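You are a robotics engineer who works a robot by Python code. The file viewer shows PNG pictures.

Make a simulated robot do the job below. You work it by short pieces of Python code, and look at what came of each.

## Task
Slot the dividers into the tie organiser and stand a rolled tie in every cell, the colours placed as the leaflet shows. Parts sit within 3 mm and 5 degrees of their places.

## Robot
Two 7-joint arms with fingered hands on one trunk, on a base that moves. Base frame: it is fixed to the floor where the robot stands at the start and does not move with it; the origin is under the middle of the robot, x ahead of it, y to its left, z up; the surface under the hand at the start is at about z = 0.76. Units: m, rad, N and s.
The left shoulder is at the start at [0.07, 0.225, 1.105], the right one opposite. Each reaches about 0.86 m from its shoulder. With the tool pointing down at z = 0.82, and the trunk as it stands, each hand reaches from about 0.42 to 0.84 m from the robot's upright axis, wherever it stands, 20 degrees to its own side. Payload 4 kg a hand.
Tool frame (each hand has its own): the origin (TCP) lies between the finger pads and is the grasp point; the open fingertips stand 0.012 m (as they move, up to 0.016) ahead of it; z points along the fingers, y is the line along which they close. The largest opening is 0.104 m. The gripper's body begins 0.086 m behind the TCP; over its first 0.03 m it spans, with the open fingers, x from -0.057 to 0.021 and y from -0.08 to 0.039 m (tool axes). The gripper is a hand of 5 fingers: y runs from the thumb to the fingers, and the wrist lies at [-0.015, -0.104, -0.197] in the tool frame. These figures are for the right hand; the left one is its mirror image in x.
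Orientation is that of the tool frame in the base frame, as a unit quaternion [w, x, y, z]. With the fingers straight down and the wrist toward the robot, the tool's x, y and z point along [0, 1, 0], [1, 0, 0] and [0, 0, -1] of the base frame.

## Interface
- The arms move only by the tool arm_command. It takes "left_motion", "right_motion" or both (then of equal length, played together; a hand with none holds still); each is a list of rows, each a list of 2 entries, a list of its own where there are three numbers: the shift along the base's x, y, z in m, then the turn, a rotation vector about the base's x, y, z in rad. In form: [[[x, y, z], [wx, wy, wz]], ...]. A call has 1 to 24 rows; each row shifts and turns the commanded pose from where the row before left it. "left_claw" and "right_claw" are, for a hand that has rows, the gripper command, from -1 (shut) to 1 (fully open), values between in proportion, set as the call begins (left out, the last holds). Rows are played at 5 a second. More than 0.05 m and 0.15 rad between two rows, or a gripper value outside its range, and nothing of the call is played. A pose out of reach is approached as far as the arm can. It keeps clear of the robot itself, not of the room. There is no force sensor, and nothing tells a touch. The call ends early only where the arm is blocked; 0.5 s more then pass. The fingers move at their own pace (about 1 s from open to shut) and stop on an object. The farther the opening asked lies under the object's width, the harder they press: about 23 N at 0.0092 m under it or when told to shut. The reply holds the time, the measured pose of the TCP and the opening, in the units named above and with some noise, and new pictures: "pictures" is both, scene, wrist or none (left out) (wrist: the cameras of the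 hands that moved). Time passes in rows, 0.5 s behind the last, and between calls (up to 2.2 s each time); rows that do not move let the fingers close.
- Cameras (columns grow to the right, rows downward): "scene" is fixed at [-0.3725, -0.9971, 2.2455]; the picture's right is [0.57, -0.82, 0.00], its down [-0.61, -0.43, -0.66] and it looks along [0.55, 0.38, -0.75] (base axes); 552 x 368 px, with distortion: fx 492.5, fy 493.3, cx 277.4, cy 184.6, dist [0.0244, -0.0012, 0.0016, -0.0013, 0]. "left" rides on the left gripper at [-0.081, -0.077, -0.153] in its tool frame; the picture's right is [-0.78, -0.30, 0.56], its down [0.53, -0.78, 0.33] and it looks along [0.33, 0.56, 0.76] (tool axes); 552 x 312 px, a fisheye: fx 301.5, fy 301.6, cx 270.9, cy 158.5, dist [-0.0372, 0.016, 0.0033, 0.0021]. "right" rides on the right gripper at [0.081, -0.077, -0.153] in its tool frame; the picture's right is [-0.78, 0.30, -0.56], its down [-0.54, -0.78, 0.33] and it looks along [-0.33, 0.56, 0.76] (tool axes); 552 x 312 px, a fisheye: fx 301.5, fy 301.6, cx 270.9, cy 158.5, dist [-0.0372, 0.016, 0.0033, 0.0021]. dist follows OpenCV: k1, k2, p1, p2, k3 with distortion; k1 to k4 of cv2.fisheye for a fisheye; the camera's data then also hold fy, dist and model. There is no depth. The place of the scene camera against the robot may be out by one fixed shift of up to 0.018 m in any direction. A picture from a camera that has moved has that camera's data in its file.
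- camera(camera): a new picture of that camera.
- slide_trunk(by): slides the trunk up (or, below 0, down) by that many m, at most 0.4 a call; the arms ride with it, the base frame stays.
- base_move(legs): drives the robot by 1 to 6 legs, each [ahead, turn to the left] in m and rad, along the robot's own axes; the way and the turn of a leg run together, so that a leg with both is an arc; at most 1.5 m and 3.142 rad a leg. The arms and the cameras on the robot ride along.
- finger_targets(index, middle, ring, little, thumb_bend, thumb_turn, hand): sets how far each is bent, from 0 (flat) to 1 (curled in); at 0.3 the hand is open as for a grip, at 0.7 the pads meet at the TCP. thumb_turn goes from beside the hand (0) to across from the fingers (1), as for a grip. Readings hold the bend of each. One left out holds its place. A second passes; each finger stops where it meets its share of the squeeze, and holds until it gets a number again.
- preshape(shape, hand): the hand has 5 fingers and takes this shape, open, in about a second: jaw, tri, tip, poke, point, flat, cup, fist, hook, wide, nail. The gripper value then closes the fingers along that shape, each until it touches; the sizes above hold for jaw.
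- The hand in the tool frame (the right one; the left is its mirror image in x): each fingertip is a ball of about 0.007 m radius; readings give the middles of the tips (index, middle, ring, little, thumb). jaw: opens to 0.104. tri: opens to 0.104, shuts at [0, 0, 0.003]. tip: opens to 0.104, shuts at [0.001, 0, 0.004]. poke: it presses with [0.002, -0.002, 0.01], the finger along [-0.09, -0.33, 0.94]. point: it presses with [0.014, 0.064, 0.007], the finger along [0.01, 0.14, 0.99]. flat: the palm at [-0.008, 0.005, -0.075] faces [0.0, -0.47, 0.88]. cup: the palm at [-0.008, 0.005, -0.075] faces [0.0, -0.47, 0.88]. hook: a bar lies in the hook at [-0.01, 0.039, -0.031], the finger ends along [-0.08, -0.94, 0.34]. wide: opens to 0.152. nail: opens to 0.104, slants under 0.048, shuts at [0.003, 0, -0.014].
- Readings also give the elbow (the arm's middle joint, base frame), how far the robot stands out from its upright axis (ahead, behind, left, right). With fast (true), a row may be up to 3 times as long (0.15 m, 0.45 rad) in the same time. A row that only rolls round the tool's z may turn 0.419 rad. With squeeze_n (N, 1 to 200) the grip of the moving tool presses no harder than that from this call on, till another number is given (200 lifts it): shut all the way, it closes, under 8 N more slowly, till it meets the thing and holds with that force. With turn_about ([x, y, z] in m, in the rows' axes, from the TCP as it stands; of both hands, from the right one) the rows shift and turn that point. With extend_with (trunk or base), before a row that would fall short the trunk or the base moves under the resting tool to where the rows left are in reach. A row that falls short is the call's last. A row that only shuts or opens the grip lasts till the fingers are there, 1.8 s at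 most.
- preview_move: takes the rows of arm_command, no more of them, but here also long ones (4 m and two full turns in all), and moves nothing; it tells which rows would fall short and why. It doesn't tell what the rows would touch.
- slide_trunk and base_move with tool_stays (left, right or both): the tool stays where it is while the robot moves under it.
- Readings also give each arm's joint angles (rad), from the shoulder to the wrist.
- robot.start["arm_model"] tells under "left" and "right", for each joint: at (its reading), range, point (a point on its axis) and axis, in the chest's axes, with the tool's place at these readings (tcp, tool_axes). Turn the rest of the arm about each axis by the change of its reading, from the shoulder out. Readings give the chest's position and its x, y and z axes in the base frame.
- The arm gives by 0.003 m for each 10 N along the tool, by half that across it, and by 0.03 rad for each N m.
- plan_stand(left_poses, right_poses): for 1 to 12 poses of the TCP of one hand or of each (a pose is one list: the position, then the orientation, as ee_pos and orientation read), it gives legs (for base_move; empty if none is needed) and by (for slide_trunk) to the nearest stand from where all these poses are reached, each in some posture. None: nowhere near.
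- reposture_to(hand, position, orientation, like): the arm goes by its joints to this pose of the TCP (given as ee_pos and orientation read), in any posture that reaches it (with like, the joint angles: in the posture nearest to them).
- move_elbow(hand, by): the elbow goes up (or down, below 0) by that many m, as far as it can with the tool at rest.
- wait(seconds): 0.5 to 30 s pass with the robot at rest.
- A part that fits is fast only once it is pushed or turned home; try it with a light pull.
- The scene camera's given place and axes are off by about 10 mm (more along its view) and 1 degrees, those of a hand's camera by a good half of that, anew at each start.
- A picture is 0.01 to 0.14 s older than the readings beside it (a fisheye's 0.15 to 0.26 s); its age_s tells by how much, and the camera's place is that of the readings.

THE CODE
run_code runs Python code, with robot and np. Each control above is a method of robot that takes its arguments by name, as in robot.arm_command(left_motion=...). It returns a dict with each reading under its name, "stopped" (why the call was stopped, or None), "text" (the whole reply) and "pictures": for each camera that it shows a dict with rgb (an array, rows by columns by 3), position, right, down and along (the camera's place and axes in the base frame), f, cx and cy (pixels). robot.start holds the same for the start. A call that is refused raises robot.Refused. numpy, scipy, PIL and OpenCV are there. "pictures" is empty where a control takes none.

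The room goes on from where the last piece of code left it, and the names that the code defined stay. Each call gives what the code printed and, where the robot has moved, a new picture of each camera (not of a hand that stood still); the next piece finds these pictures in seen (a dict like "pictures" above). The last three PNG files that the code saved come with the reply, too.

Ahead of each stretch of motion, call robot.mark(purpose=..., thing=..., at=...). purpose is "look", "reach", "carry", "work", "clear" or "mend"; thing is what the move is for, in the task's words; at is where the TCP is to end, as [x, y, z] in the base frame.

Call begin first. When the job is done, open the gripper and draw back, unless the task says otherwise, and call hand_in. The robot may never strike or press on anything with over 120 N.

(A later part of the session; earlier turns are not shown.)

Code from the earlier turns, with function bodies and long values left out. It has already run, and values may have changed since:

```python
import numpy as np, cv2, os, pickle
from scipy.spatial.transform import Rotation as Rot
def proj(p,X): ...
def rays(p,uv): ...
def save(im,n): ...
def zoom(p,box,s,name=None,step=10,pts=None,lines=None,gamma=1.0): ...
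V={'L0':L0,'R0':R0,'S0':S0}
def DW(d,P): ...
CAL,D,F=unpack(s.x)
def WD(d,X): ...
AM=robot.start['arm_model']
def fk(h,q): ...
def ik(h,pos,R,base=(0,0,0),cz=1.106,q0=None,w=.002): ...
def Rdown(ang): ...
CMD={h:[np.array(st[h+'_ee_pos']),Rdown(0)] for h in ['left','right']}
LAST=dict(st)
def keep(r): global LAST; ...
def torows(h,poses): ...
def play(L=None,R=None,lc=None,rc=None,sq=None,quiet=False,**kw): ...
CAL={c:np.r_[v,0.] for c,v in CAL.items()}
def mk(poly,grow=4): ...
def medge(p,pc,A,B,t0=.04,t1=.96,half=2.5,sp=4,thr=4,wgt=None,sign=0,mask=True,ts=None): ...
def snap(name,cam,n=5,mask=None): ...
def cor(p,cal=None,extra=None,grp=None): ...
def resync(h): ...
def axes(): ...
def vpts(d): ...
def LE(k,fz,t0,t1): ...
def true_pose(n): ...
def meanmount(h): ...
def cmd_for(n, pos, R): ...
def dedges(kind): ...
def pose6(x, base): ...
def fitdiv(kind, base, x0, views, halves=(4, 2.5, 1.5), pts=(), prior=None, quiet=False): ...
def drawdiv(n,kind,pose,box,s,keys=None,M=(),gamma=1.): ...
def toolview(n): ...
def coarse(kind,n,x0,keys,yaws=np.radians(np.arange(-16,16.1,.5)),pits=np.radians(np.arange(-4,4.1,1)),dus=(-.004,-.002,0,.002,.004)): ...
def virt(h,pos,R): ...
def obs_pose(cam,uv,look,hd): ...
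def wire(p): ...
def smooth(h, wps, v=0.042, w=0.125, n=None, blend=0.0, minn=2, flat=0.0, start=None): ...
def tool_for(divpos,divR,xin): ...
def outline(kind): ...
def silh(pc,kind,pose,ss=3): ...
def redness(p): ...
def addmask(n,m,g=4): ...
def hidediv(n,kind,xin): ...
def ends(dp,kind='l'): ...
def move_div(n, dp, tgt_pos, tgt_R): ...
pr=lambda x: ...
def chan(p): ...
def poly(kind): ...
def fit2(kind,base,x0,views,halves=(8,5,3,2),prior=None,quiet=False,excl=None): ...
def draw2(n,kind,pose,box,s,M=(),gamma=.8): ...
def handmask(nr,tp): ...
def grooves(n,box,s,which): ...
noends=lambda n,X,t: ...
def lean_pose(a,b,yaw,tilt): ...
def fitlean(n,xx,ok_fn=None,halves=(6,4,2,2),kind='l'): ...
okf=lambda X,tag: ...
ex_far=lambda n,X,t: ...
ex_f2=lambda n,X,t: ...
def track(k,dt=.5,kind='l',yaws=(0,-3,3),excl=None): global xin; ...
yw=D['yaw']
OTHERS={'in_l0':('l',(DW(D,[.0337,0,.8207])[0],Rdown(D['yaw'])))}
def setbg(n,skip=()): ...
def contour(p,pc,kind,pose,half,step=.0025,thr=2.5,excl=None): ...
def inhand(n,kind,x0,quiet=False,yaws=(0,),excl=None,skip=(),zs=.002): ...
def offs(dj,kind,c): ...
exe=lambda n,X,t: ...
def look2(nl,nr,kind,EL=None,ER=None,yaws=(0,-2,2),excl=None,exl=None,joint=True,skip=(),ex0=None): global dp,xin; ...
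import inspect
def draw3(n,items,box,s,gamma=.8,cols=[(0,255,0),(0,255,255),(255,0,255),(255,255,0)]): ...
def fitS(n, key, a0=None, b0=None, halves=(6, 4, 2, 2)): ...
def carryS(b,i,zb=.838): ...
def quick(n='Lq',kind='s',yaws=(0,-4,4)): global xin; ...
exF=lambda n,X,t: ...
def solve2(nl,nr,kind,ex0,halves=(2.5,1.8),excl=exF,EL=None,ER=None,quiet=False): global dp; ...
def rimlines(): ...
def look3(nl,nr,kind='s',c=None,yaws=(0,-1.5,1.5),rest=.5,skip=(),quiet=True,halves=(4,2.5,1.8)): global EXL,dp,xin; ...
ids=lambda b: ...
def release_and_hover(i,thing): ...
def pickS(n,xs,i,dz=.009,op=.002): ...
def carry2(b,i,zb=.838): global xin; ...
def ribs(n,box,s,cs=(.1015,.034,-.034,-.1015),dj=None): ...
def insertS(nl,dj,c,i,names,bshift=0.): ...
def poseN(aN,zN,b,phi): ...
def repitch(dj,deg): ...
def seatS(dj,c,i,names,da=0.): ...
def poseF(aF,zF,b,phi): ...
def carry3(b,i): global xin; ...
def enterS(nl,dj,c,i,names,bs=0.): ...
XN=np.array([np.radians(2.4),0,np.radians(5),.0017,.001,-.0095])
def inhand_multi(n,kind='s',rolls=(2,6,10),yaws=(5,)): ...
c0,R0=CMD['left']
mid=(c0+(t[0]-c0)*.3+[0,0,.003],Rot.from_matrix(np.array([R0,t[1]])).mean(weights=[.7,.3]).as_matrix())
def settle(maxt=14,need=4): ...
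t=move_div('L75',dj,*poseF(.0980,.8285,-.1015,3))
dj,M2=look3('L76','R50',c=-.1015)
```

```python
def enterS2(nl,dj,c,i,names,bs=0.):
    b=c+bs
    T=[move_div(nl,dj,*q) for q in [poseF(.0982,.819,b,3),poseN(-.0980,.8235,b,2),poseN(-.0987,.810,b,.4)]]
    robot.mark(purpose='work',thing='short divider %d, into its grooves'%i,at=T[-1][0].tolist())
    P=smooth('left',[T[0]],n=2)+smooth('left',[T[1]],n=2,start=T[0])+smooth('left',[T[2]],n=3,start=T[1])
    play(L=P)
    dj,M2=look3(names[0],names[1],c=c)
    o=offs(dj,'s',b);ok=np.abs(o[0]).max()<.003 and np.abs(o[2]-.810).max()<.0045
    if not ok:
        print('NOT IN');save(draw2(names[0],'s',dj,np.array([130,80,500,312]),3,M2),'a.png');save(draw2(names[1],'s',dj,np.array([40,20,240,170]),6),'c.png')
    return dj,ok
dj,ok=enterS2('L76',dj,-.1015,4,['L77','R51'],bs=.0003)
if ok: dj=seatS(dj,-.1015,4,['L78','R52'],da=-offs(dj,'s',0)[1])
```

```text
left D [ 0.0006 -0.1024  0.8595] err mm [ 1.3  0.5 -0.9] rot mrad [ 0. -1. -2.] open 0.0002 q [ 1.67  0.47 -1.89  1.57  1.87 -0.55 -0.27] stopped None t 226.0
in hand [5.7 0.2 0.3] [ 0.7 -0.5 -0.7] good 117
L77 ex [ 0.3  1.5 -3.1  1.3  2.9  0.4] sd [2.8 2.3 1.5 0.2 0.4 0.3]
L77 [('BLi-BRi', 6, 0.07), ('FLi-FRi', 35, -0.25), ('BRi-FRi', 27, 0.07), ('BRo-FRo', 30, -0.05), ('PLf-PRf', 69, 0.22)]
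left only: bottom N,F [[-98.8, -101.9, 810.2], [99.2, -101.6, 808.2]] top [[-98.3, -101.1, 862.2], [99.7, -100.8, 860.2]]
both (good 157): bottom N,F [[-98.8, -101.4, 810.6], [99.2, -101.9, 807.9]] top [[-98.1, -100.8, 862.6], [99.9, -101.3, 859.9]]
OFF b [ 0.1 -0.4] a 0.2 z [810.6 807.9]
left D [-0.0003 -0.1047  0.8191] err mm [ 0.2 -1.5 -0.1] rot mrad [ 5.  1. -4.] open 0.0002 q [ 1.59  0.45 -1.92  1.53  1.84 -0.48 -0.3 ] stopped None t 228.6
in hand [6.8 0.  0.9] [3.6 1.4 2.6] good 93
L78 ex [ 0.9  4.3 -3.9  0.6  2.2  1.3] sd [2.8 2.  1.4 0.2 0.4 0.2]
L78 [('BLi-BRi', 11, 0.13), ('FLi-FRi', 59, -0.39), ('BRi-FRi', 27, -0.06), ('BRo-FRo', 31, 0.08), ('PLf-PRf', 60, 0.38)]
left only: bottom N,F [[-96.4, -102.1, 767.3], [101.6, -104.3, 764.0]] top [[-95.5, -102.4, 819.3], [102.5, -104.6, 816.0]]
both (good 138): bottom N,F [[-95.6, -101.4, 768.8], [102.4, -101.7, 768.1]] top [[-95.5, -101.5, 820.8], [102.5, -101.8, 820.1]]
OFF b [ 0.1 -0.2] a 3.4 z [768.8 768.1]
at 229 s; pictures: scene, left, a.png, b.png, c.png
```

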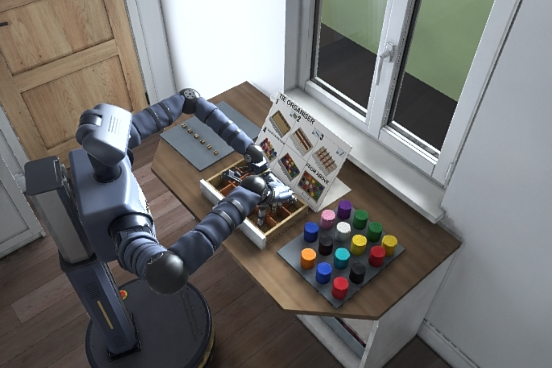

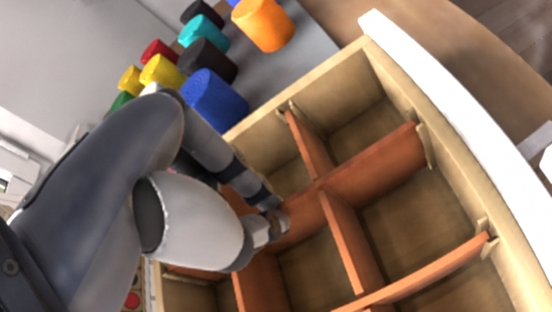

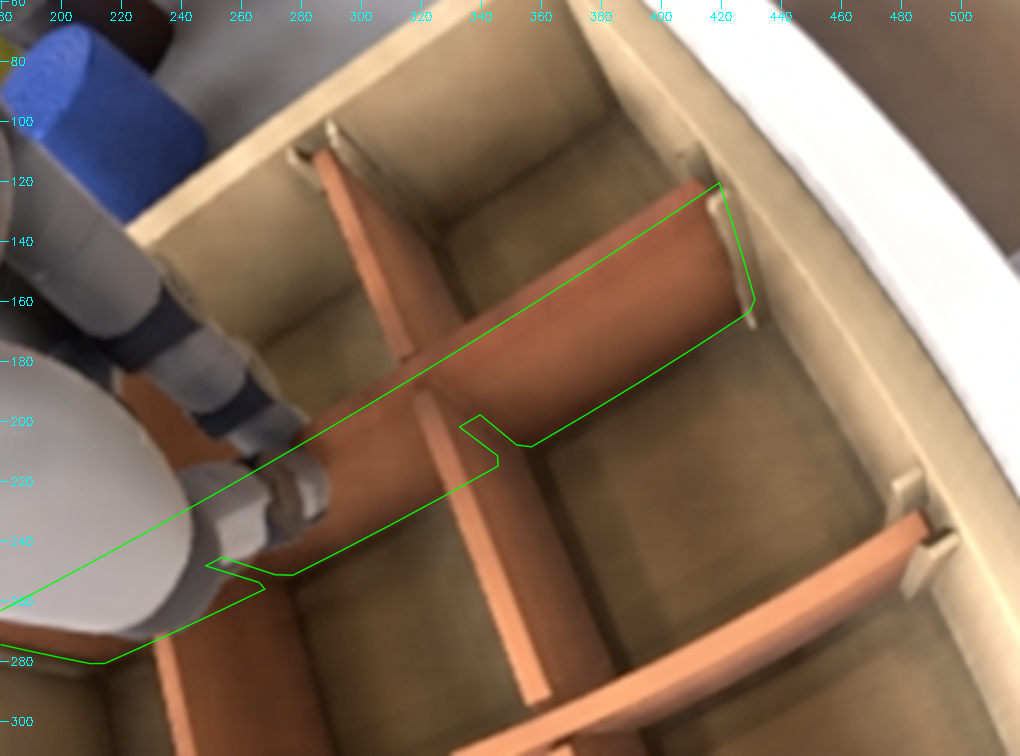

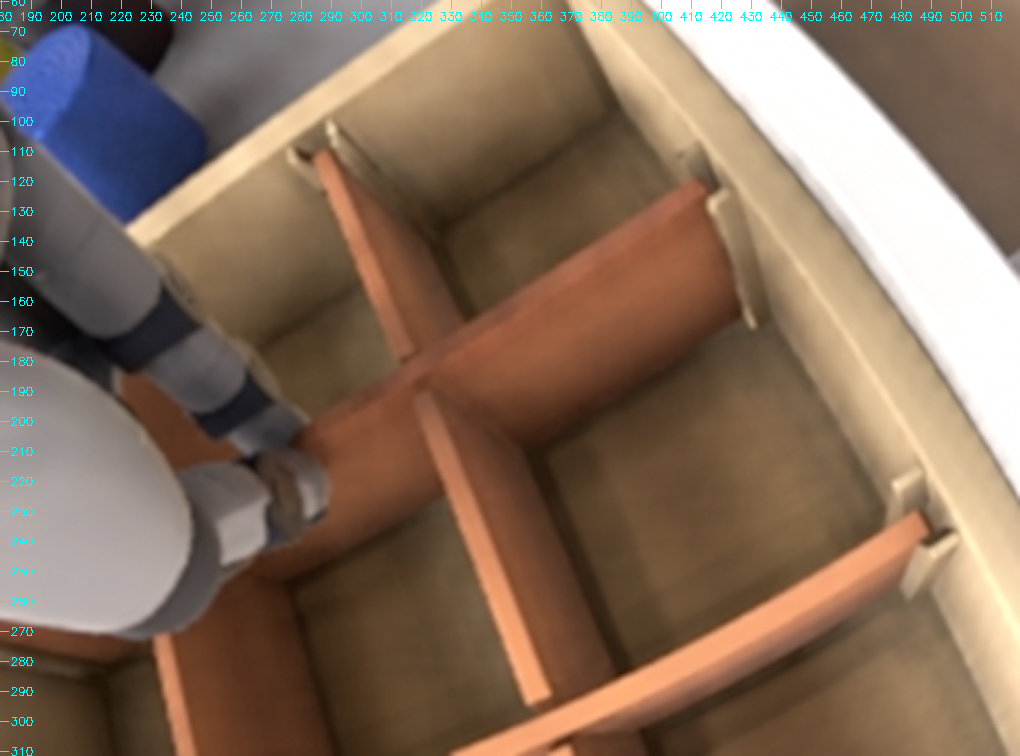

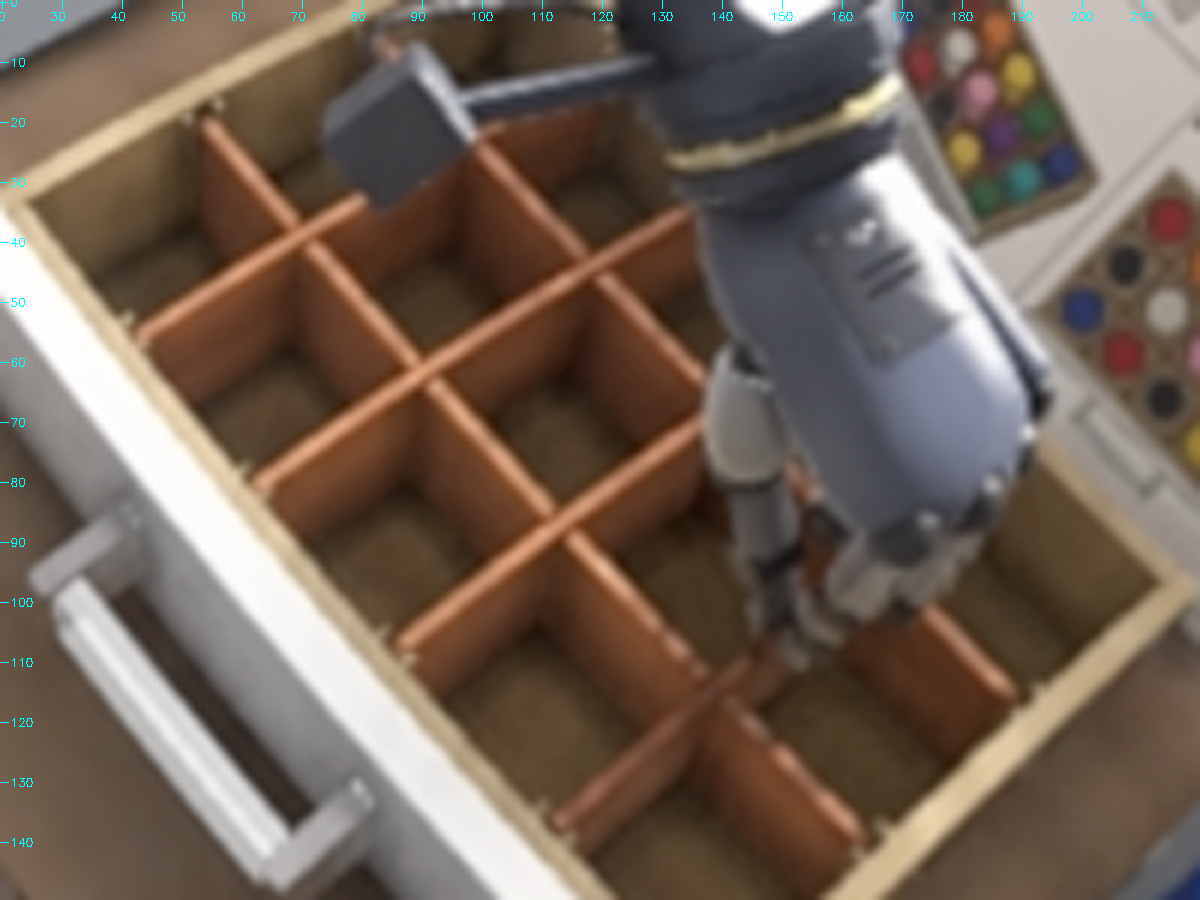

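```python
OTHERS['in_s4']=('s',ids(-.1015))
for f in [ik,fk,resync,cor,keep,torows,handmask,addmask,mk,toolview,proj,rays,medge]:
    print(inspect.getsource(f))
print(CAL)
print({k:v for k,v in LAST.items() if k not in('pictures','text')})
print(robot.start['arm_model']['right'])
```

```text
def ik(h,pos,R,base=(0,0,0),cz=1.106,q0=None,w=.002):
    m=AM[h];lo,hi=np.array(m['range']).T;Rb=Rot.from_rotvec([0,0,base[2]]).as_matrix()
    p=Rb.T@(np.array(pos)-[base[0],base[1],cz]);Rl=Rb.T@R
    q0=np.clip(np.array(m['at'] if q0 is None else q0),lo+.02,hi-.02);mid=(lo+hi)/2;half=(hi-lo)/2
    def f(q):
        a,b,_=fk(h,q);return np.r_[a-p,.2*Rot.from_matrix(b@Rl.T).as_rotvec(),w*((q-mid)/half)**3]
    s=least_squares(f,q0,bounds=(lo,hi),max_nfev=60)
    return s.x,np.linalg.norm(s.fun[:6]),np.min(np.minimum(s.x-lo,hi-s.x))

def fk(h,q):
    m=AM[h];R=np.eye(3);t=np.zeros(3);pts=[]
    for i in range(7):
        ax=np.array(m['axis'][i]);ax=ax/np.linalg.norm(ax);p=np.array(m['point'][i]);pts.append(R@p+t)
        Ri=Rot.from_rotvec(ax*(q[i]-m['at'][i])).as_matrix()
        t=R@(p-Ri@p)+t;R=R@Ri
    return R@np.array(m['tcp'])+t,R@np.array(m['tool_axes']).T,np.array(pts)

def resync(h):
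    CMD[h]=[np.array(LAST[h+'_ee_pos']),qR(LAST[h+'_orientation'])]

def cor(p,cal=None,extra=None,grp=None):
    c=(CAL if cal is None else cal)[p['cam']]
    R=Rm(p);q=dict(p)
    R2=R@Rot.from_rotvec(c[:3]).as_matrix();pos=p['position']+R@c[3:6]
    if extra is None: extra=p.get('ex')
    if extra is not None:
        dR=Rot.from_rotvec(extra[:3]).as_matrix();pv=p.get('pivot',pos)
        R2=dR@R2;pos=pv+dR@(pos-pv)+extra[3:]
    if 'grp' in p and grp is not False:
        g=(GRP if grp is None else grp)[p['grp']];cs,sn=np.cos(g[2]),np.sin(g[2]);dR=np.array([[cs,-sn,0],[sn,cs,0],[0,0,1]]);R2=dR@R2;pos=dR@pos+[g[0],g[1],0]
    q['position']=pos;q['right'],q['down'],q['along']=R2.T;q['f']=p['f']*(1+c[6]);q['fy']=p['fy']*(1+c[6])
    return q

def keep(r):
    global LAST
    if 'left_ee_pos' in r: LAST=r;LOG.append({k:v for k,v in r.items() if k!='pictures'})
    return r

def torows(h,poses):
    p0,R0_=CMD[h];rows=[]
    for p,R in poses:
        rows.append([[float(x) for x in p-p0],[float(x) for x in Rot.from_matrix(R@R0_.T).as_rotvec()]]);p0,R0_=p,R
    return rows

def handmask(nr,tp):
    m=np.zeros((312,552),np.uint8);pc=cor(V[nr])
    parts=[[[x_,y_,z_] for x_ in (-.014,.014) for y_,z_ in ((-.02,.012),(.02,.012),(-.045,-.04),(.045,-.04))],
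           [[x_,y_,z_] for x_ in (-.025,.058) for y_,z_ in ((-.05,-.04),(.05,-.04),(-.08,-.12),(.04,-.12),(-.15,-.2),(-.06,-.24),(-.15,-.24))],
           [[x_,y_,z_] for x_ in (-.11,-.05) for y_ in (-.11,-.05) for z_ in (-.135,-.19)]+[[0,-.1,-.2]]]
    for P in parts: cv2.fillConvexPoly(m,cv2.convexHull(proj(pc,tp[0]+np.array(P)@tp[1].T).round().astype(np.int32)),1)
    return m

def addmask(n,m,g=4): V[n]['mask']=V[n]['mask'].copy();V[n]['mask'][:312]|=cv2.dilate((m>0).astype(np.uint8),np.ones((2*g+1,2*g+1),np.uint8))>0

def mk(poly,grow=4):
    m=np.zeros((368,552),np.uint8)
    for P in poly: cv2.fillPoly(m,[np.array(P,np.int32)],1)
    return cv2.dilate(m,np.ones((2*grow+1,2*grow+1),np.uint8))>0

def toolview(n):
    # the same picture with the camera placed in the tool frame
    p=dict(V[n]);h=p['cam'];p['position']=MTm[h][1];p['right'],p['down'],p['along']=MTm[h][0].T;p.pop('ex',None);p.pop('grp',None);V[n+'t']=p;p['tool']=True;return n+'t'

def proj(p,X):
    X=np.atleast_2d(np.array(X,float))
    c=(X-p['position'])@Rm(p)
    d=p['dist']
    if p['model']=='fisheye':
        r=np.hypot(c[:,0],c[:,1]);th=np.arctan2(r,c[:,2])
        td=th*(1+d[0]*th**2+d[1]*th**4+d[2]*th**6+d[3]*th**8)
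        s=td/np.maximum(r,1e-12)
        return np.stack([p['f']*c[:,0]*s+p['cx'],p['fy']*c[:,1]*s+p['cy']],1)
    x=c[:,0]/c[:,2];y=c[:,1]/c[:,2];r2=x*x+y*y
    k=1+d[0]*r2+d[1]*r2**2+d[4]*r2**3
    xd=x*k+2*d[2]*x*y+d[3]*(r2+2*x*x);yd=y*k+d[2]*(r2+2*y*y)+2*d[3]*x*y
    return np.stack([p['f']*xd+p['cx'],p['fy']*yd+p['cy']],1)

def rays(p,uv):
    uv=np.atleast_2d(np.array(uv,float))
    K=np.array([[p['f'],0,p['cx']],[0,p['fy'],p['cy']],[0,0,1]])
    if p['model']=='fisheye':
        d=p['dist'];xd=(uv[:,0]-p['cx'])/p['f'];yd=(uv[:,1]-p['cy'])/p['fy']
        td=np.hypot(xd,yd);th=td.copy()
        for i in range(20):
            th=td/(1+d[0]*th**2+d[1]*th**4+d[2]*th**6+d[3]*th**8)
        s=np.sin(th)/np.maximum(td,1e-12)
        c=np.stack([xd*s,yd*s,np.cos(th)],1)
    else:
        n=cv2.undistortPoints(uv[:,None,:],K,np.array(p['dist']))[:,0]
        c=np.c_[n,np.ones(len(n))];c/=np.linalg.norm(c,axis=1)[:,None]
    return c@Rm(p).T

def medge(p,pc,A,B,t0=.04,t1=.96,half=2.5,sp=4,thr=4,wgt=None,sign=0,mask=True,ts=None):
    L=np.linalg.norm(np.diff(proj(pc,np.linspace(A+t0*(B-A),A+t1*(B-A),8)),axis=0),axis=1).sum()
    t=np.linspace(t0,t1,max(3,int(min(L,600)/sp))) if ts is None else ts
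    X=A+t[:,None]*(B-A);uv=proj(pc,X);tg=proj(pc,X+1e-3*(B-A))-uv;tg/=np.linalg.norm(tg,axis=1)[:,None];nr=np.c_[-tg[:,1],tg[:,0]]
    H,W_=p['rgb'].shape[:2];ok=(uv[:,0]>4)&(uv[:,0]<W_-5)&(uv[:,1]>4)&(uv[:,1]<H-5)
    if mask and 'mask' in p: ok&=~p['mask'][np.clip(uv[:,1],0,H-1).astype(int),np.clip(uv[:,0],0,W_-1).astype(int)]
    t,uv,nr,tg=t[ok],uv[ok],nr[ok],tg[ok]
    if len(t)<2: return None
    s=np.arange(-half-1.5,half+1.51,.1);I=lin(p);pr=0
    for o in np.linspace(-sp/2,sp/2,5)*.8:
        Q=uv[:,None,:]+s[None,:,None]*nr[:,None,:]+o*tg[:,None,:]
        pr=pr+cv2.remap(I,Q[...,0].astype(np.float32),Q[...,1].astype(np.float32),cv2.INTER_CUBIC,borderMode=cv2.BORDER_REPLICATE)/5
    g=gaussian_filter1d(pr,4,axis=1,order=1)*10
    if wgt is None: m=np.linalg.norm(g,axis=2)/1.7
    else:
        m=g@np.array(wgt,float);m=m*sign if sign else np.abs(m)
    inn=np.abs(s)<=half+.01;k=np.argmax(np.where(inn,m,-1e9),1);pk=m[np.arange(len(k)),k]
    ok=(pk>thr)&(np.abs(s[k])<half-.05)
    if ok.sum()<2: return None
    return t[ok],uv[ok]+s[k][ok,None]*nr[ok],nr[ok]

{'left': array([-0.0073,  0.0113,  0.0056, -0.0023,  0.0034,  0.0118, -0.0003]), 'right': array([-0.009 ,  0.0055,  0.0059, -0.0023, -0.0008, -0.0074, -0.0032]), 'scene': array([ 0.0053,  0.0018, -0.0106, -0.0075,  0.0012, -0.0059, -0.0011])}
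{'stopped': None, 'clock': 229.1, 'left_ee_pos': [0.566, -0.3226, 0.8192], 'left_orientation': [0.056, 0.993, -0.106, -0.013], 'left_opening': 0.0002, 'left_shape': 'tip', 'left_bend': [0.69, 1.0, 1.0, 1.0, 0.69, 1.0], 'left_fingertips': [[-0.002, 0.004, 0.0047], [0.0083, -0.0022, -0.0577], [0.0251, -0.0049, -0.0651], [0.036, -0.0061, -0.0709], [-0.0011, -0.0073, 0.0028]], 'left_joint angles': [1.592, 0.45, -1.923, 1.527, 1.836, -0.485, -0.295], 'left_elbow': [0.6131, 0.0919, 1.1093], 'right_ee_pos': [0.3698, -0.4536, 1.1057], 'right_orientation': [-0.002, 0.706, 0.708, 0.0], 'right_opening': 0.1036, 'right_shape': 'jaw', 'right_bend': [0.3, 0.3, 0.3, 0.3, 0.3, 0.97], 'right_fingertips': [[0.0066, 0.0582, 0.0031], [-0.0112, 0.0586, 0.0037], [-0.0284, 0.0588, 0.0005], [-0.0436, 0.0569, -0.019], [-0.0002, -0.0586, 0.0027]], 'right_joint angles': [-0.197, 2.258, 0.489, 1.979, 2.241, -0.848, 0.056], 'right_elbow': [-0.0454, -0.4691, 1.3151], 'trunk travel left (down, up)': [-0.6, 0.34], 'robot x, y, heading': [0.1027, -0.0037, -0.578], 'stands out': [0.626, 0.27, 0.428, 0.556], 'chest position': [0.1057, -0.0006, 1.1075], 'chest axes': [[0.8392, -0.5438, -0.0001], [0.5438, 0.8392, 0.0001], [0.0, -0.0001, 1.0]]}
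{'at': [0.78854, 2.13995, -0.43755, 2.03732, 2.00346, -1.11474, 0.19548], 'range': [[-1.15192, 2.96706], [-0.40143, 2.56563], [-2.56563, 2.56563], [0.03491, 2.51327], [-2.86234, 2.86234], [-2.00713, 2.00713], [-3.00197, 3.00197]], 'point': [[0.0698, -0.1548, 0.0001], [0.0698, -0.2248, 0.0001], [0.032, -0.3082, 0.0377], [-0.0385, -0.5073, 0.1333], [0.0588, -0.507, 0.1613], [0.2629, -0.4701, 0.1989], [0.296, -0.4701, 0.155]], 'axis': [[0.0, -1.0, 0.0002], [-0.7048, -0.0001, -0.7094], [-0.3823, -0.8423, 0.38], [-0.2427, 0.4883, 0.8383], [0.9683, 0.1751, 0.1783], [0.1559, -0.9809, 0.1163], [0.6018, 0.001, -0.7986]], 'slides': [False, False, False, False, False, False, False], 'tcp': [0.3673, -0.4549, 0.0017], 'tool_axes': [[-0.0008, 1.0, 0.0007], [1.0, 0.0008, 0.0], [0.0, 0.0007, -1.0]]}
at 229 s; pictures: none, as the robot has not moved
```

```python
TIE0={'blue1':(.0435,-.262),'pink':(.131,-.264),'purple':(.214,-.271),'orange':(-.045,-.338),'black1':(.04,-.338),'white':(.13,-.338),'green1':(.215,-.338),'blue2':(-.046,-.414),'teal':(.043,-.414),'yellow1':(.130,-.414),'green2':(.215,-.414),'red1':(-.046,-.49),'black2':(.04,-.49),'red2':(.14,-.49),'yellow2':(.215,-.49)}
key=[(.215,-.49),(.214,-.271),(-.046,-.49),(-.045,-.338),(.068,.136),(-.068,.136),(-.068,-.136),(.068,-.136),(-.068,0)]
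qr=np.array(LAST['right_joint angles'])
import time;t0=time.time()
res=[]
for a0 in (-.53,):
  for b0 in (-.05,-.12,-.19):
    for hd in (-.2,0,.2,.4):
      for sg in (1,-1):
        B=DW(D,[a0,b0,0])[0];base=(B[0],B[1],yw+hd);e=[];m=[]
        for (a,b) in key:
            for z in (.822,.91):
                q,err,mg=ik('right',DW(D,[a,b,z])[0],Rdown(yw+sg*np.pi/4),base,q0=qr);e.append(err);m.append(mg)
        e=np.array(e);m=np.array(m);res.append((a0,b0,hd,sg,(e>.002).sum(),e.max(),m.min()))
        print(a0,b0,hd,sg,'fail',[key[i//2] for i in np.where(e>.002)[0]],'maxerr',e.max().round(3),'margin',m.min().round(2),'at',key[m.argmin()//2])
print(time.time()-t0)
snap('S4','scene',n=5)
save(zoom(cor(V['S4']),np.array([0,0,552,368]),2,step=20,gamma=.8),'a.png')
```

```text
-0.53 -0.05 -0.2 1 fail [(0.215, -0.49), (0.215, -0.49), (0.214, -0.271), (0.214, -0.271), (0.068, 0.136), (0.068, 0.136), (-0.068, 0.136), (-0.068, 0.136), (-0.068, -0.136), (-0.068, -0.136), (0.068, -0.136), (0.068, -0.136), (-0.068, 0), (-0.068, 0)] maxerr 0.304 margin 0.0 at (0.215, -0.49)
-0.53 -0.05 -0.2 -1 fail [(0.215, -0.49), (0.215, -0.49), (0.214, -0.271), (0.214, -0.271), (-0.045, -0.338), (0.068, 0.136), (0.068, 0.136), (-0.068, 0.136), (-0.068, 0.136), (-0.068, -0.136), (-0.068, -0.136), (0.068, -0.136), (0.068, -0.136), (-0.068, 0), (-0.068, 0)] maxerr 0.351 margin 0.0 at (0.215, -0.49)
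-0.53 -0.05 0 1 fail [(0.215, -0.49), (0.215, -0.49), (0.214, -0.271), (0.214, -0.271), (0.068, 0.136), (0.068, 0.136), (-0.068, 0.136), (-0.068, 0.136), (-0.068, -0.136), (0.068, -0.136), (0.068, -0.136), (-0.068, 0), (-0.068, 0)] maxerr 0.227 margin 0.0 at (0.215, -0.49)
-0.53 -0.05 0 -1 fail [(0.215, -0.49), (0.215, -0.49), (0.214, -0.271), (0.214, -0.271), (0.068, 0.136), (0.068, 0.136), (-0.068, 0.136), (-0.068, 0.136), (-0.068, -0.136), (-0.068, -0.136), (0.068, -0.136), (0.068, -0.136), (-0.068, 0), (-0.068, 0)] maxerr 0.282 margin 0.0 at (0.215, -0.49)
-0.53 -0.05 0.2 1 fail [(0.215, -0.49), (0.215, -0.49), (0.214, -0.271), (0.068, 0.136), (0.068, 0.136), (-0.068, 0.136), (-0.068, 0.136), (-0.068, 0)] maxerr 0.157 margin 0.0 at (0.215, -0.49)
-0.53 -0.05 0.2 -1 fail [(0.215, -0.49), (0.214, -0.271), (0.214, -0.271), (0.068, 0.136), (0.068, 0.136), (-0.068, 0.136), (-0.068, 0.136), (-0.068, -0.136), (0.068, -0.136), (0.068, -0.136), (-0.068, 0), (-0.068, 0)] maxerr 0.213 margin 0.0 at (0.215, -0.49)
-0.53 -0.05 0.4 1 fail [(0.068, 0.136), (0.068, 0.136), (-0.068, 0.136), (-0.068, 0.136)] maxerr 0.098 margin 0.0 at (0.068, 0.136)
-0.53 -0.05 0.4 -1 fail [(0.068, 0.136), (0.068, 0.136), (-0.068, 0.136), (-0.068, 0.136), (-0.068, 0), (-0.068, 0)] maxerr 0.146 margin 0.0 at (0.068, 0.136)
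-0.53 -0.12 -0.2 1 fail [(0.215, -0.49), (0.215, -0.49), (0.214, -0.271), (0.214, -0.271), (0.068, 0.136), (0.068, 0.136), (-0.068, 0.136), (-0.068, 0.136), (-0.068, -0.136), (-0.068, -0.136), (0.068, -0.136), (0.068, -0.136), (-0.068, 0), (-0.068, 0)] maxerr 0.36 margin 0.0 at (0.215, -0.49)
-0.53 -0.12 -0.2 -1 fail [(0.215, -0.49), (0.215, -0.49), (0.214, -0.271), (0.214, -0.271), (-0.045, -0.338), (-0.045, -0.338), (0.068, 0.136), (0.068, 0.136), (-0.068, 0.136), (-0.068, 0.136), (-0.068, -0.136), (-0.068, -0.136), (0.068, -0.136), (0.068, -0.136), (-0.068, 0), (-0.068, 0)] maxerr 0.404 margin 0.0 at (0.215, -0.49)
-0.53 -0.12 0 1 fail [(0.215, -0.49), (0.215, -0.49), (0.214, -0.271), (0.214, -0.271), (0.068, 0.136), (0.068, 0.136), (-0.068, 0.136), (-0.068, 0.136), (-0.068, -0.136), (-0.068, -0.136), (0.068, -0.136), (0.068, -0.136), (-0.068, 0), (-0.068, 0)] maxerr 0.283 margin 0.0 at (0.215, -0.49)
-0.53 -0.12 0 -1 fail [(0.215, -0.49), (0.215, -0.49), (0.214, -0.271), (0.214, -0.271), (0.068, 0.136), (0.068, 0.136), (-0.068, 0.136), (-0.068, 0.136), (-0.068, -0.136), (-0.068, -0.136), (0.068, -0.136), (0.068, -0.136), (-0.068, 0), (-0.068, 0)] maxerr 0.334 margin 0.0 at (0.215, -0.49)
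-0.53 -0.12 0.2 1 fail [(0.215, -0.49), (0.215, -0.49), (0.214, -0.271), (0.068, 0.136), (0.068, 0.136), (-0.068, 0.136), (-0.068, 0.136), (0.068, -0.136), (-0.068, 0), (-0.068, 0)] maxerr 0.203 margin 0.0 at (0.215, -0.49)
-0.53 -0.12 0.2 -1 fail [(0.215, -0.49), (0.214, -0.271), (0.214, -0.271), (0.068, 0.136), (0.068, 0.136), (-0.068, 0.136), (-0.068, 0.136), (-0.068, -0.136), (-0.068, -0.136), (0.068, -0.136), (0.068, -0.136), (-0.068, 0), (-0.068, 0)] maxerr 0.264 margin 0.0 at (0.214, -0.271)
-0.53 -0.12 0.4 1 fail [(0.068, 0.136), (0.068, 0.136), (-0.068, 0.136), (-0.068, 0.136), (-0.068, 0)] maxerr 0.136 margin 0.0 at (0.068, 0.136)
-0.53 -0.12 0.4 -1 fail [(0.068, 0.136), (0.068, 0.136), (-0.068, 0.136), (-0.068, 0.136), (-0.068, -0.136), (0.068, -0.136), (-0.068, 0), (-0.068, 0)] maxerr 0.193 margin 0.0 at (-0.068, 0.136)
-0.53 -0.19 -0.2 1 fail [(0.215, -0.49), (0.215, -0.49), (0.214, -0.271), (0.214, -0.271), (-0.045, -0.338), (0.068, 0.136), (0.068, 0.136), (-0.068, 0.136), (-0.068, 0.136), (-0.068, -0.136), (-0.068, -0.136), (0.068, -0.136), (0.068, -0.136), (-0.068, 0), (-0.068, 0)] maxerr 0.417 margin 0.0 at (0.215, -0.49)
-0.53 -0.19 -0.2 -1 fail [(0.215, -0.49), (0.215, -0.49), (0.214, -0.271), (0.214, -0.271), (-0.046, -0.49), (-0.045, -0.338), (-0.045, -0.338), (0.068, 0.136), (0.068, 0.136), (-0.068, 0.136), (-0.068, 0.136), (-0.068, -0.136), (-0.068, -0.136), (0.068, -0.136), (0.068, -0.136), (-0.068, 0), (-0.068, 0)] maxerr 0.458 margin 0.0 at (0.215, -0.49)
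-0.53 -0.19 0 1 fail [(0.215, -0.49), (0.215, -0.49), (0.214, -0.271), (0.214, -0.271), (-0.045, -0.338), (0.068, 0.136), (0.068, 0.136), (-0.068, 0.136), (-0.068, 0.136), (-0.068, -0.136), (-0.068, -0.136), (0.068, -0.136), (0.068, -0.136), (-0.068, 0), (-0.068, 0)] maxerr 0.34 margin 0.0 at (0.215, -0.49)
-0.53 -0.19 0 -1 fail [(0.215, -0.49), (0.215, -0.49), (0.214, -0.271), (0.214, -0.271), (-0.045, -0.338), (-0.045, -0.338), (0.068, 0.136), (0.068, 0.136), (-0.068, 0.136), (-0.068, 0.136), (-0.068, -0.136), (-0.068, -0.136), (0.068, -0.136), (0.068, -0.136), (-0.068, 0), (-0.068, 0)] maxerr 0.389 margin 0.0 at (0.215, -0.49)
-0.53 -0.19 0.2 1 fail [(0.215, -0.49), (0.214, -0.271), (0.214, -0.271), (0.068, 0.136), (0.068, 0.136), (-0.068, 0.136), (-0.068, 0.136), (-0.068, -0.136), (0.068, -0.136), (0.068, -0.136), (-0.068, 0), (-0.068, 0)] maxerr 0.26 margin 0.0 at (0.215, -0.49)
-0.53 -0.19 0.2 -1 fail [(0.215, -0.49), (0.214, -0.271), (0.214, -0.271), (0.068, 0.136), (0.068, 0.136), (-0.068, 0.136), (-0.068, 0.136), (-0.068, -0.136), (-0.068, -0.136), (0.068, -0.136), (0.068, -0.136), (-0.068, 0), (-0.068, 0)] maxerr 0.316 margin 0.0 at (0.214, -0.271)
-0.53 -0.19 0.4 1 fail [(0.068, 0.136), (0.068, 0.136), (-0.068, 0.136), (-0.068, 0.136), (-0.068, 0), (-0.068, 0)] maxerr 0.188 margin 0.0 at (-0.068, 0)
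-0.53 -0.19 0.4 -1 fail [(0.214, -0.271), (0.068, 0.136), (0.068, 0.136), (-0.068, 0.136), (-0.068, 0.136), (-0.068, -0.136), (-0.068, -0.136), (0.068, -0.136), (0.068, -0.136), (-0.068, 0), (-0.068, 0)] maxerr 0.244 margin 0.0 at (0.214, -0.271)
70.25955247879028
at 229 s; pictures: a.png
```

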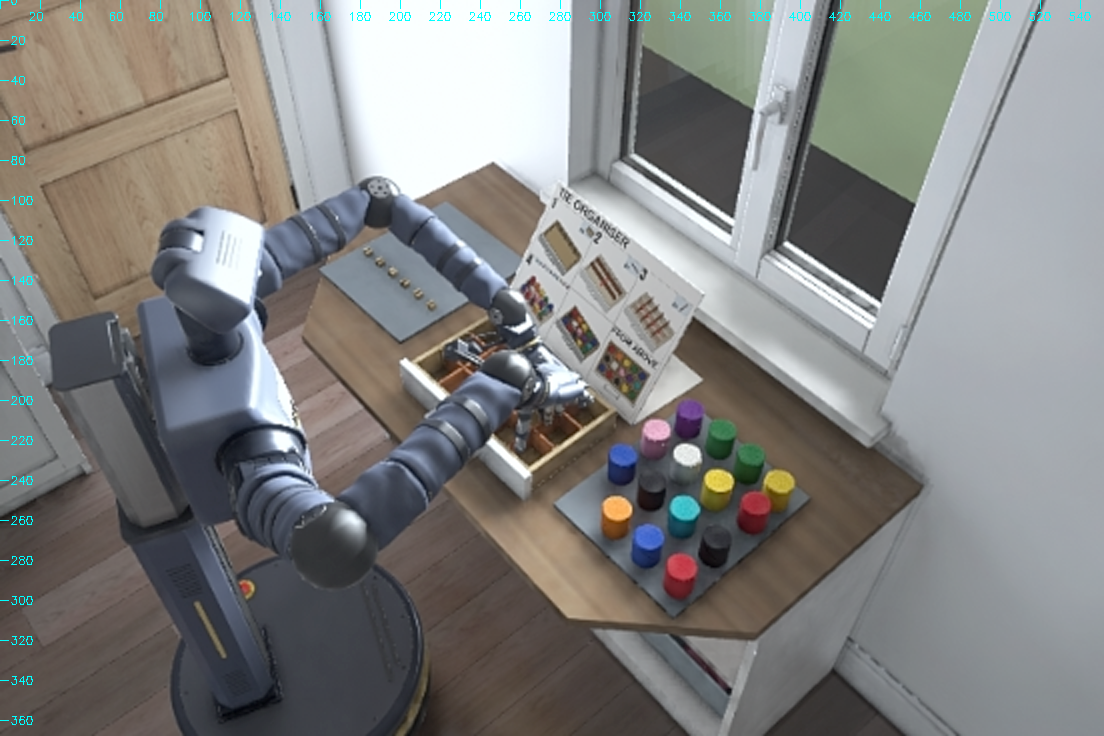

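```python
key=[(.215,-.49),(.214,-.271),(-.046,-.49),(.068,.136),(-.068,.136),(-.068,-.136)]
print(WD(D,[[0.1027,-0.0037,0]]))
t0=time.time()
for b0 in (.107,.03,-.05):
    for hd in (.5,.7,.9,1.1):
      for cz in (1.106,1.02):
        sg=1;a0=-.521
        B=DW(D,[a0,b0,0])[0];base=(B[0],B[1],yw+hd);e=[];m=[]
        for (a,b) in key:
            for z in (.822,.91):
                q,err,mg=ik('right',DW(D,[a,b,z])[0],Rdown(yw+sg*np.pi/4),base,cz=cz,q0=qr);e.append(err);m.append(mg)
        e=np.array(e);m=np.array(m)
        print(b0,hd,cz,'fail',sorted(set(key[i//2] for i in np.where(e>.002)[0])),'maxerr',e.max().round(3),'margins',m.reshape(-1,2).min(1).round(2))
print(time.time()-t0)
```

```text
[[-0.5224  0.1044  0.    ]]
0.107 0.5 1.106 fail [(0.215, -0.49)] maxerr 0.058 margins [0.09 0.7  0.14 0.18 0.03 0.13]
0.107 0.5 1.02 fail [(0.215, -0.49)] maxerr 0.058 margins [0.09 0.57 0.14 0.36 0.03 0.13]
0.107 0.7 1.106 fail [(-0.068, -0.136), (-0.068, 0.136), (0.215, -0.49)] maxerr 0.063 margins [0.09 0.48 0.08 0.35 0.   0.  ]
0.107 0.7 1.02 fail [(-0.068, -0.136), (-0.068, 0.136), (-0.046, -0.49), (0.215, -0.49)] maxerr 0.063 margins [0.09 0.34 0.   0.35 0.   0.  ]
0.107 0.9 1.106 fail [(-0.068, -0.136), (-0.068, 0.136), (0.215, -0.49)] maxerr 0.076 margins [0.09 0.3  0.15 0.25 0.   0.  ]
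0.107 0.9 1.02 fail [(-0.068, -0.136), (-0.068, 0.136), (0.215, -0.49)] maxerr 0.076 margins [0.09 0.31 0.12 0.25 0.   0.  ]
0.107 1.1 1.106 fail [(-0.068, -0.136), (-0.068, 0.136), (-0.046, -0.49), (0.215, -0.49)] maxerr 0.115 margins [0.09 0.26 0.09 0.2  0.   0.  ]
0.107 1.1 1.02 fail [(-0.068, -0.136), (-0.068, 0.136), (-0.046, -0.49), (0.215, -0.49)] maxerr 0.115 margins [0.09 0.26 0.08 0.2  0.   0.  ]
0.03 0.5 1.106 fail [(0.215, -0.49)] maxerr 0.023 margins [0.09 0.8  0.21 0.03 0.01 0.  ]
0.03 0.5 1.02 fail [(0.215, -0.49)] maxerr 0.023 margins [0.09 0.72 0.06 0.17 0.15 0.  ]
0.03 0.7 1.106 fail [(-0.068, -0.136), (0.215, -0.49)] maxerr 0.025 margins [0.09 0.55 0.15 0.25 0.02 0.  ]
0.03 0.7 1.02 fail [(-0.068, -0.136), (0.215, -0.49)] maxerr 0.025 margins [0.09 0.42 0.02 0.43 0.02 0.  ]
0.03 0.9 1.106 fail [(-0.068, -0.136), (-0.068, 0.136), (0.215, -0.49)] maxerr 0.039 margins [0.   0.37 0.17 0.31 0.   0.  ]
0.03 0.9 1.02 fail [(-0.068, -0.136), (-0.068, 0.136), (0.215, -0.49)] maxerr 0.04 margins [0.   0.21 0.   0.31 0.   0.  ]
0.03 1.1 1.106 fail [(-0.068, -0.136), (-0.068, 0.136), (-0.046, -0.49), (0.215, -0.49)] maxerr 0.087 margins [0.   0.28 0.   0.22 0.   0.  ]
0.03 1.1 1.02 fail [(-0.068, -0.136), (-0.068, 0.136), (-0.046, -0.49), (0.215, -0.49)] maxerr 0.088 margins [0.09 0.11 0.   0.22 0.   0.  ]
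-0.05 0.5 1.106 fail [(-0.068, -0.136), (-0.068, 0.136), (0.068, 0.136)] maxerr 0.069 margins [0.53 0.2  0.27 0.   0.   0.  ]
-0.05 0.5 1.02 fail [(-0.068, -0.136), (-0.068, 0.136)] maxerr 0.011 margins [0.46 0.49 0.13 0.   0.   0.  ]
-0.05 0.7 1.106 fail [(-0.068, -0.136)] maxerr 0.027 margins [0.45 0.65 0.21 0.07 0.02 0.  ]
-0.05 0.7 1.02 fail [(-0.068, -0.136)] maxerr 0.027 margins [0.32 0.52 0.08 0.23 0.16 0.  ]
-0.05 0.9 1.106 fail [(-0.068, -0.136), (-0.046, -0.49)] maxerr 0.037 margins [0.27 0.44 0.   0.31 0.05 0.  ]
-0.05 0.9 1.02 fail [(-0.068, -0.136), (-0.046, -0.49)] maxerr 0.036 margins [0.16 0.3  0.   0.43 0.05 0.  ]
-0.05 1.1 1.106 fail [(-0.068, -0.136), (-0.068, 0.136), (0.215, -0.49)] maxerr 0.054 margins [0.   0.33 0.   0.31 0.   0.  ]
-0.05 1.1 1.02 fail [(-0.068, -0.136), (-0.068, 0.136), (-0.046, -0.49), (0.215, -0.49)] maxerr 0.062 margins [0.   0.17 0.   0.31 0.   0.  ]
54.214380741119385
at 229 s; pictures: none, as the robot has not moved
```

```python
def rotv(ax,th): return Rot.from_rotvec(np.asarray(th)[...,None]*ax).as_matrix()
def sub1(w,u,v):
    u_=u-(u@w)[...,None]*w;v_=v-(v@w)[...,None]*w
    return np.arctan2(np.cross(u_,v_)@w,(u_*v_).sum(-1))
def dec3(R,w1,w2,w3):
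    # R = e(w1,t1)e(w2,t2)e(w3,t3), both solutions
    v=R@w3;u=w3;c=w1@w2
    al=(c*(w2@u)-v@w1)/(c*c-1);be=(c*(v@w1)-w2@u)/(c*c-1);cr=np.cross(w1,w2)
    g2=(1-al**2-be**2-2*al*be*c)/(cr@cr);out=[]
    for s in (1,-1):
        z=al[:,None]*w1+be[:,None]*w2+s*np.sqrt(np.maximum(g2,0))[:,None]*cr
        t2=sub1(w2,np.tile(u,(len(z),1)),z);t1=sub1(w1,z,v)
        R3=np.swapaxes(rotv(w1,t1)@rotv(w2,t2),1,2)@R;p=np.cross(w3,w2);t3=sub1(w3,np.tile(p,(len(z),1)),R3@p)
        out.append(np.c_[t1,t2,t3])
    return out
class Arm:
    def __init__(s,h):
        m=AM[h];s.ax=np.array(m['axis']);s.ax/=np.linalg.norm(s.ax,axis=1)[:,None];s.P=np.array(m['point']);s.at=np.array(m['at']);s.lo,s.hi=np.array(m['range']).T
        s.S=s.P[1];s.W=s.P[5];s.R0=np.array(m['tool_axes']).T;s.wt=s.R0.T@(s.W-np.array(m['tcp']))
        s.q4=np.linspace(s.lo[3],s.hi[3],400);Wq=s.P[3]+rotv(s.ax[3],s.q4-s.at[3])@(s.W-s.P[3]);s.d=np.linalg.norm(Wq-s.S,axis=1);k=s.d.argmax();s.q4=s.q4[k:];s.d=s.d[k:]
        s.psi=np.linspace(-np.pi,np.pi,72,endpoint=False)
    def sols(s,pos,R,base,cz):
        Rb=Rot.from_rotvec([0,0,base[2]]).as_matrix();p=Rb.T@(np.array(pos)-[base[0],base[1],cz]);Rl=Rb.T@R
        W=p+Rl@s.wt;d=np.linalg.norm(W-s.S)
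        if d>s.d[0] or d<s.d[-1]: return None,None,d
        q4=np.interp(d,s.d[::-1],s.q4[::-1]);R4=rotv(s.ax[3],q4-s.at[3]);w0=s.P[3]+R4@(s.W-s.P[3])-s.S;w1=W-s.S
        Ra=Rot.align_vectors([w1/d],[w0/np.linalg.norm(w0)])[0].as_matrix();Rs=rotv(w1/d,s.psi)@Ra
        Rw=np.swapaxes(Rs@R4,1,2)@(Rl@s.R0.T);Q=[]
        for A in dec3(Rs,*s.ax[:3]):
            for Bq in dec3(Rw,*s.ax[4:]): Q.append(np.c_[A+s.at[:3],np.full(len(A),q4),Bq+s.at[4:]])
        Q=np.vstack(Q);mid=(s.lo+s.hi)/2;Q=(Q-mid+np.pi)%(2*np.pi)-np.pi+mid
        E=np.tile((s.S+Rs@(s.P[3]-s.S)),(4,1));E=E@Rb.T+[base[0],base[1],cz]
        return Q,E,d
    def best(s,pos,R,base,cz,sign=None):
        Q,E,d=s.sols(pos,R,base,cz)
        if Q is None: return -1,None,None,d
        mg=np.minimum(Q-s.lo,s.hi-Q).min(1)
        if sign is not None: mg=np.where((np.sign(Q[:,4])==sign[0])&(Q[:,5]*sign[1]>-.3),mg,-2)
        k=mg.argmax();return mg[k],Q[k],E[k],d
AR=Arm('right');AL=Arm('left');print(AR.d[0],AR.d[-1],AR.wt)
B=DW(D,[-.521,0,0])[0]
for (a,b) in key:
    for hdg in (-45,0,45,90,135):
        mg,q,E,d=AR.best(DW(D,[a,b,.85])[0],Rdown(yw+np.radians(hdg)),(B[0],B[1],yw+.5),1.106)
        print((a,b),hdg,round(mg,2),None if q is None else q.round(2),None if E is None else WD(D,[E])[0].round(2),round(d,3), None if q is None else np.abs(fk('right',q)[0]).round(2))
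```

```text
0.6412620030780993 0.23654767174200872 [-0.015  -0.1044 -0.1972]
(0.215, -0.49) -45 0.95 [ 0.08  1.55 -0.24  1.19  1.03 -1.06  1.1 ] [-0.18 -0.44  1.09] 0.553 [0.41 0.78 0.26]
(0.215, -0.49) 0 0.98 [-0.15  1.3   0.44  1.02  1.29 -1.03 -0.17] [-0.19 -0.44  1.02] 0.578 [0.41 0.78 0.26]
(0.215, -0.49) 45 -1 None None 0.653 None
(0.215, -0.49) 90 -1 None None 0.726 None
(0.215, -0.49) 135 -1 None None 0.761 None
(0.214, -0.271) -45 0.61 [ 1.73  1.31 -1.95  1.54  0.96 -1.35  1.65] [-0.11 -0.39  1.12] 0.487 [0.52 0.59 0.26]
(0.214, -0.271) 0 0.94 [ 0.94  1.5  -1.07  1.57  1.11 -0.91  0.73] [-0.16 -0.43  1.09] 0.481 [0.52 0.59 0.26]
(0.214, -0.271) 45 1.02 [ 0.58  1.4  -0.57  1.26  1.78 -0.99 -0.61] [-0.15 -0.42  1.06] 0.541 [0.52 0.59 0.26]
(0.214, -0.271) 90 0.57 [ 1.58  1.14 -1.91  0.63 -0.64  1.44  1.43] [-0.08 -0.35  1.1 ] 0.621 [0.52 0.59 0.26]
(0.214, -0.271) 135 -1 None None 0.675 None
(-0.046, -0.49) -45 0.4 [ 1.45  0.35  1.74  2.12 -0.79 -1.31 -1.3 ] [-0.02 -0.14  1.07] 0.349 [0.18 0.66 0.26]
(-0.046, -0.49) 0 0.6 [ 2.03  0.7   1.76  1.92 -1.19 -1.36 -2.25] [-0.05 -0.26  1.21] 0.401 [0.18 0.66 0.26]
(-0.046, -0.49) 45 0.6 [2.35 0.88 1.73 1.57 1.34 1.4  0.51] [-0.1  -0.33  1.24] 0.481 [0.18 0.66 0.26]
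(-0.046, -0.49) 90 0.56 [ 0.93  2.   -1.58  1.26 -0.49  1.4   1.02] [-0.29 -0.48  1.18] 0.54 [0.18 0.66 0.26]
(-0.046, -0.49) 135 0.49 [-0.32  2.05 -0.98  1.18 -0.18  1.51  0.12] [-0.16 -0.4   1.23] 0.555 [0.18 0.66 0.26]
(0.068, 0.136) -45 0.39 [ 1.85  0.27 -2.18  1.49  1.47 -1.57  2.44] [-0.04 -0.08  1.18] 0.498 [0.58 0.16 0.26]
(0.068, 0.136) 0 0.61 [ 1.72  0.59 -1.95  1.8   0.98 -1.38  1.85] [-0.02 -0.17  1.14] 0.429 [0.58 0.16 0.26]
(0.068, 0.136) 45 0.68 [ 1.6   0.82 -1.79  1.84  1.02 -0.93  0.95] [-0.03 -0.25  1.11] 0.421 [0.58 0.16 0.26]
(0.068, 0.136) 90 0.94 [ 1.43  0.83 -1.55  1.57  1.73 -0.89 -0.43] [-0.04 -0.25  1.07] 0.48 [0.58 0.16 0.26]
(0.068, 0.136) 135 0.74 [ 1.6   0.6  -1.82  1.14 -0.79  1.26  1.64] [-0.02 -0.18  1.11] 0.56 [0.58 0.16 0.26]
(-0.068, 0.136) -45 0.39 [ 1.92  0.17 -2.15  1.85 -1.54  1.62 -0.3 ] [-0.06 -0.05  1.21] 0.418 [0.46 0.1  0.26]
(-0.068, 0.136) 0 0.37 [ 1.96  0.35 -2.18  2.14  1.12 -1.41  2.36] [-0.04 -0.11  1.21] 0.342 [0.46 0.1  0.26]
(-0.068, 0.136) 45 0.27 [ 1.97  0.64 -2.23  2.24  0.81 -0.95  1.64] [-0.04 -0.2   1.2 ] 0.314 [0.46 0.1  0.26]
(-0.068, 0.136) 90 0.44 [ 1.85  0.83 -2.11  2.07  1.45 -0.55  0.21] [-0.04 -0.26  1.16] 0.362 [0.46 0.1  0.26]
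(-0.068, 0.136) 135 0.77 [ 1.51  0.77 -1.67  1.75  2.06 -1.06 -1.05] [-0.03 -0.23  1.09] 0.442 [0.46 0.1  0.26]
(-0.068, -0.136) -45 -1 None None 0.227 None
(-0.068, -0.136) 0 -1 None None 0.189 None
(-0.068, -0.136) 45 -1 None None 0.235 None
(-0.068, -0.136) 90 0.27 [-0.83  1.21  0.78  2.24  1.75 -1.15 -0.74] [-0.26 -0.47  1.03] 0.314 [0.33 0.34 0.26]
(-0.068, -0.136) 135 0.49 [ 0.72  1.55 -0.9   2.02  2.13 -1.33 -1.51] [-0.17 -0.44  1.1 ] 0.375 [0.33 0.34 0.26]
at 229 s; pictures: none, as the robot has not moved
```

```python
CELLS=[(a,b) for a in (.068,0,-.068) for b in (.136,.068,0,-.068,-.136)]
ckey=[(.068,.136),(-.068,.136),(-.068,0),(-.068,-.136),(.068,-.136)];tkey=[(.215,-.49),(.214,-.271),(-.046,-.49),(-.045,-.338),(.0435,-.262)]
def bestm(a,b,hs,base,cz):
    o=[]
    for hdg in hs:
        R=Rdown(yw+np.radians(hdg));o.append(min(AR.best(DW(D,[a,b,z])[0],R,base,cz,sign=(1,-1))[0] for z in (.822,.915)))
    return np.array(o)
rows=[];t0=time.time()
for a0 in (-.522,-.58,-.64):
  for b0 in (.104,.04,-.03,-.1):
    for hd in (0,.2,.4,.6):
        cz=1.106;B=DW(D,[a0,b0,0])[0];base=(B[0],B[1],yw+hd)
        mc=np.array([bestm(a,b,(45,),base,cz) for a,b in ckey]);mt=np.array([bestm(a,b,(-20,0,20,45),base,cz) for a,b in tkey])
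        rows.append((min(mc.min(),mt.max(1).min()),a0,b0,hd,mc[:,0].round(2),mt.max(1).round(2),np.array((-20,0,20,45))[mt.argmax(1)]))
rows.sort(key=lambda r:-r[0])
for r_ in rows[:14]: print(r_)
print([r_ for r_ in rows if r_[1]==-.522 and r_[2]==.104],time.time()-t0)
```

```text
(np.float64(0.3738365706700424), -0.64, -0.1, 0.4, array([0.62, 0.78, 0.62, 0.44, 1.02]), array([0.37, 0.77, 0.73, 0.62, 0.91]), array([-20,   0,  45,  45,  45]))
(np.float64(0.37322758591379884), -0.58, -0.1, 0.2, array([0.37, 0.51, 0.6 , 0.39, 0.94]), array([0.75, 0.95, 0.79, 0.5 , 0.8 ]), array([-20,   0,  45,  45,  45]))
(np.float64(0.34873675667666104), -0.58, -0.03, 0.2, array([0.61, 0.72, 0.47, 0.35, 0.9 ]), array([0.47, 0.93, 0.79, 0.61, 0.85]), array([-20,   0,  20,  45,  45]))
(np.float64(0.3092248766386807), -0.64, -0.1, 0.6, array([0.99, 0.76, 0.45, 0.31, 0.85]), array([0.66, 0.97, 0.47, 0.55, 0.79]), array([-20,   0,   0,  45,  45]))
(np.float64(0.30087446082264124), -0.522, 0.04, 0, array([0.59, 0.59, 0.35, 0.3 , 0.84]), array([0.32, 0.99, 0.91, 0.67, 0.85]), array([-20,   0,  20,  45,  45]))
(np.float64(0.30038678677772923), -0.522, -0.03, 0, array([0.38, 0.47, 0.45, 0.3 , 0.84]), array([0.72, 0.95, 0.86, 0.52, 0.77]), array([-20,   0,  45,  45,  45]))
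(np.float64(0.22888150096487037), -0.58, -0.1, 0.4, array([0.73, 0.78, 0.42, 0.23, 0.75]), array([0.93, 1.04, 0.57, 0.4 , 0.65]), array([-20,  20,  45,  45,  45]))
(np.float64(0.2261891804485523), -0.58, 0.04, 0.4, array([0.91, 0.41, 0.23, 0.25, 0.76]), array([0.29, 1.02, 0.61, 0.57, 0.84]), array([-20,   0,  45,  45,  45]))
(np.float64(0.20870614140206944), -0.58, -0.03, 0.4, array([0.94, 0.58, 0.3 , 0.21, 0.73]), array([0.77, 1.02, 0.57, 0.53, 0.72]), array([-20,  20,  45,  45,  45]))
(np.float64(0.18618228131414272), -0.522, -0.1, 0.2, array([0.47, 0.5 , 0.42, 0.19, 0.68]), array([1.01, 1.01, 0.6 , 0.3 , 0.56]), array([ 0, 20, 45, 45, 45]))
(np.float64(0.15883597719959175), -0.522, 0.04, 0.2, array([0.88, 0.41, 0.18, 0.16, 0.66]), array([0.74, 1.05, 0.62, 0.57, 0.71]), array([-20,  20,  20,  45,  45]))
(np.float64(0.14237874136725504), -0.522, -0.03, 0.2, array([0.68, 0.59, 0.28, 0.14, 0.65]), array([0.98, 1.02, 0.7 , 0.41, 0.61]), array([-20,  20,  45,  45,  45]))
(np.float64(0.13775683958364043), -0.522, -0.1, 0, array([0.14, 0.26, 0.6 , 0.35, 0.89]), array([0.91, 0.88, 0.69, 0.43, 0.73]), array([-20,  20,  45,  45,  45]))
(np.float64(0.10697774058135101), -0.58, -0.03, 0.6, array([0.85, 0.4 , 0.15, 0.11, 0.6 ]), array([0.88, 1.03, 0.4 , 0.39, 0.64]), array([-20,  20,   0,  45,  45]))
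[(np.float64(0.008806590077781618), -0.522, 0.104, 0.4, array([0.58, 0.12, 0.01, 0.15, 0.6 ]), array([0.5 , 1.02, 0.53, 0.43, 0.67]), array([-20,   0,  45,  20,  45])), (np.float64(-1.0), -0.522, 0.104, 0, array([0.77, 0.45, 0.3 , 0.35, 0.88]), array([-1.  ,  0.94,  0.91,  0.83,  0.95]), array([-20, -20,   0,  45,  45])), (np.float64(-1.0), -0.522, 0.104, 0.2, array([0.76, 0.28, 0.14, 0.22, 0.72]), array([-1.  ,  1.01,  0.67,  0.7 ,  0.84]), array([-20,   0,  20,  45,  45])), (np.float64(-1.0), -0.522, 0.104, 0.6, array([ 0.42, -1.  , -1.  ,  0.12,  0.54]), array([0.54, 0.81, 0.38, 0.36, 0.45]), array([-20, -20, -20,   0,  20]))] 11.518483877182007
at 229 s; pictures: none, as the robot has not moved
```

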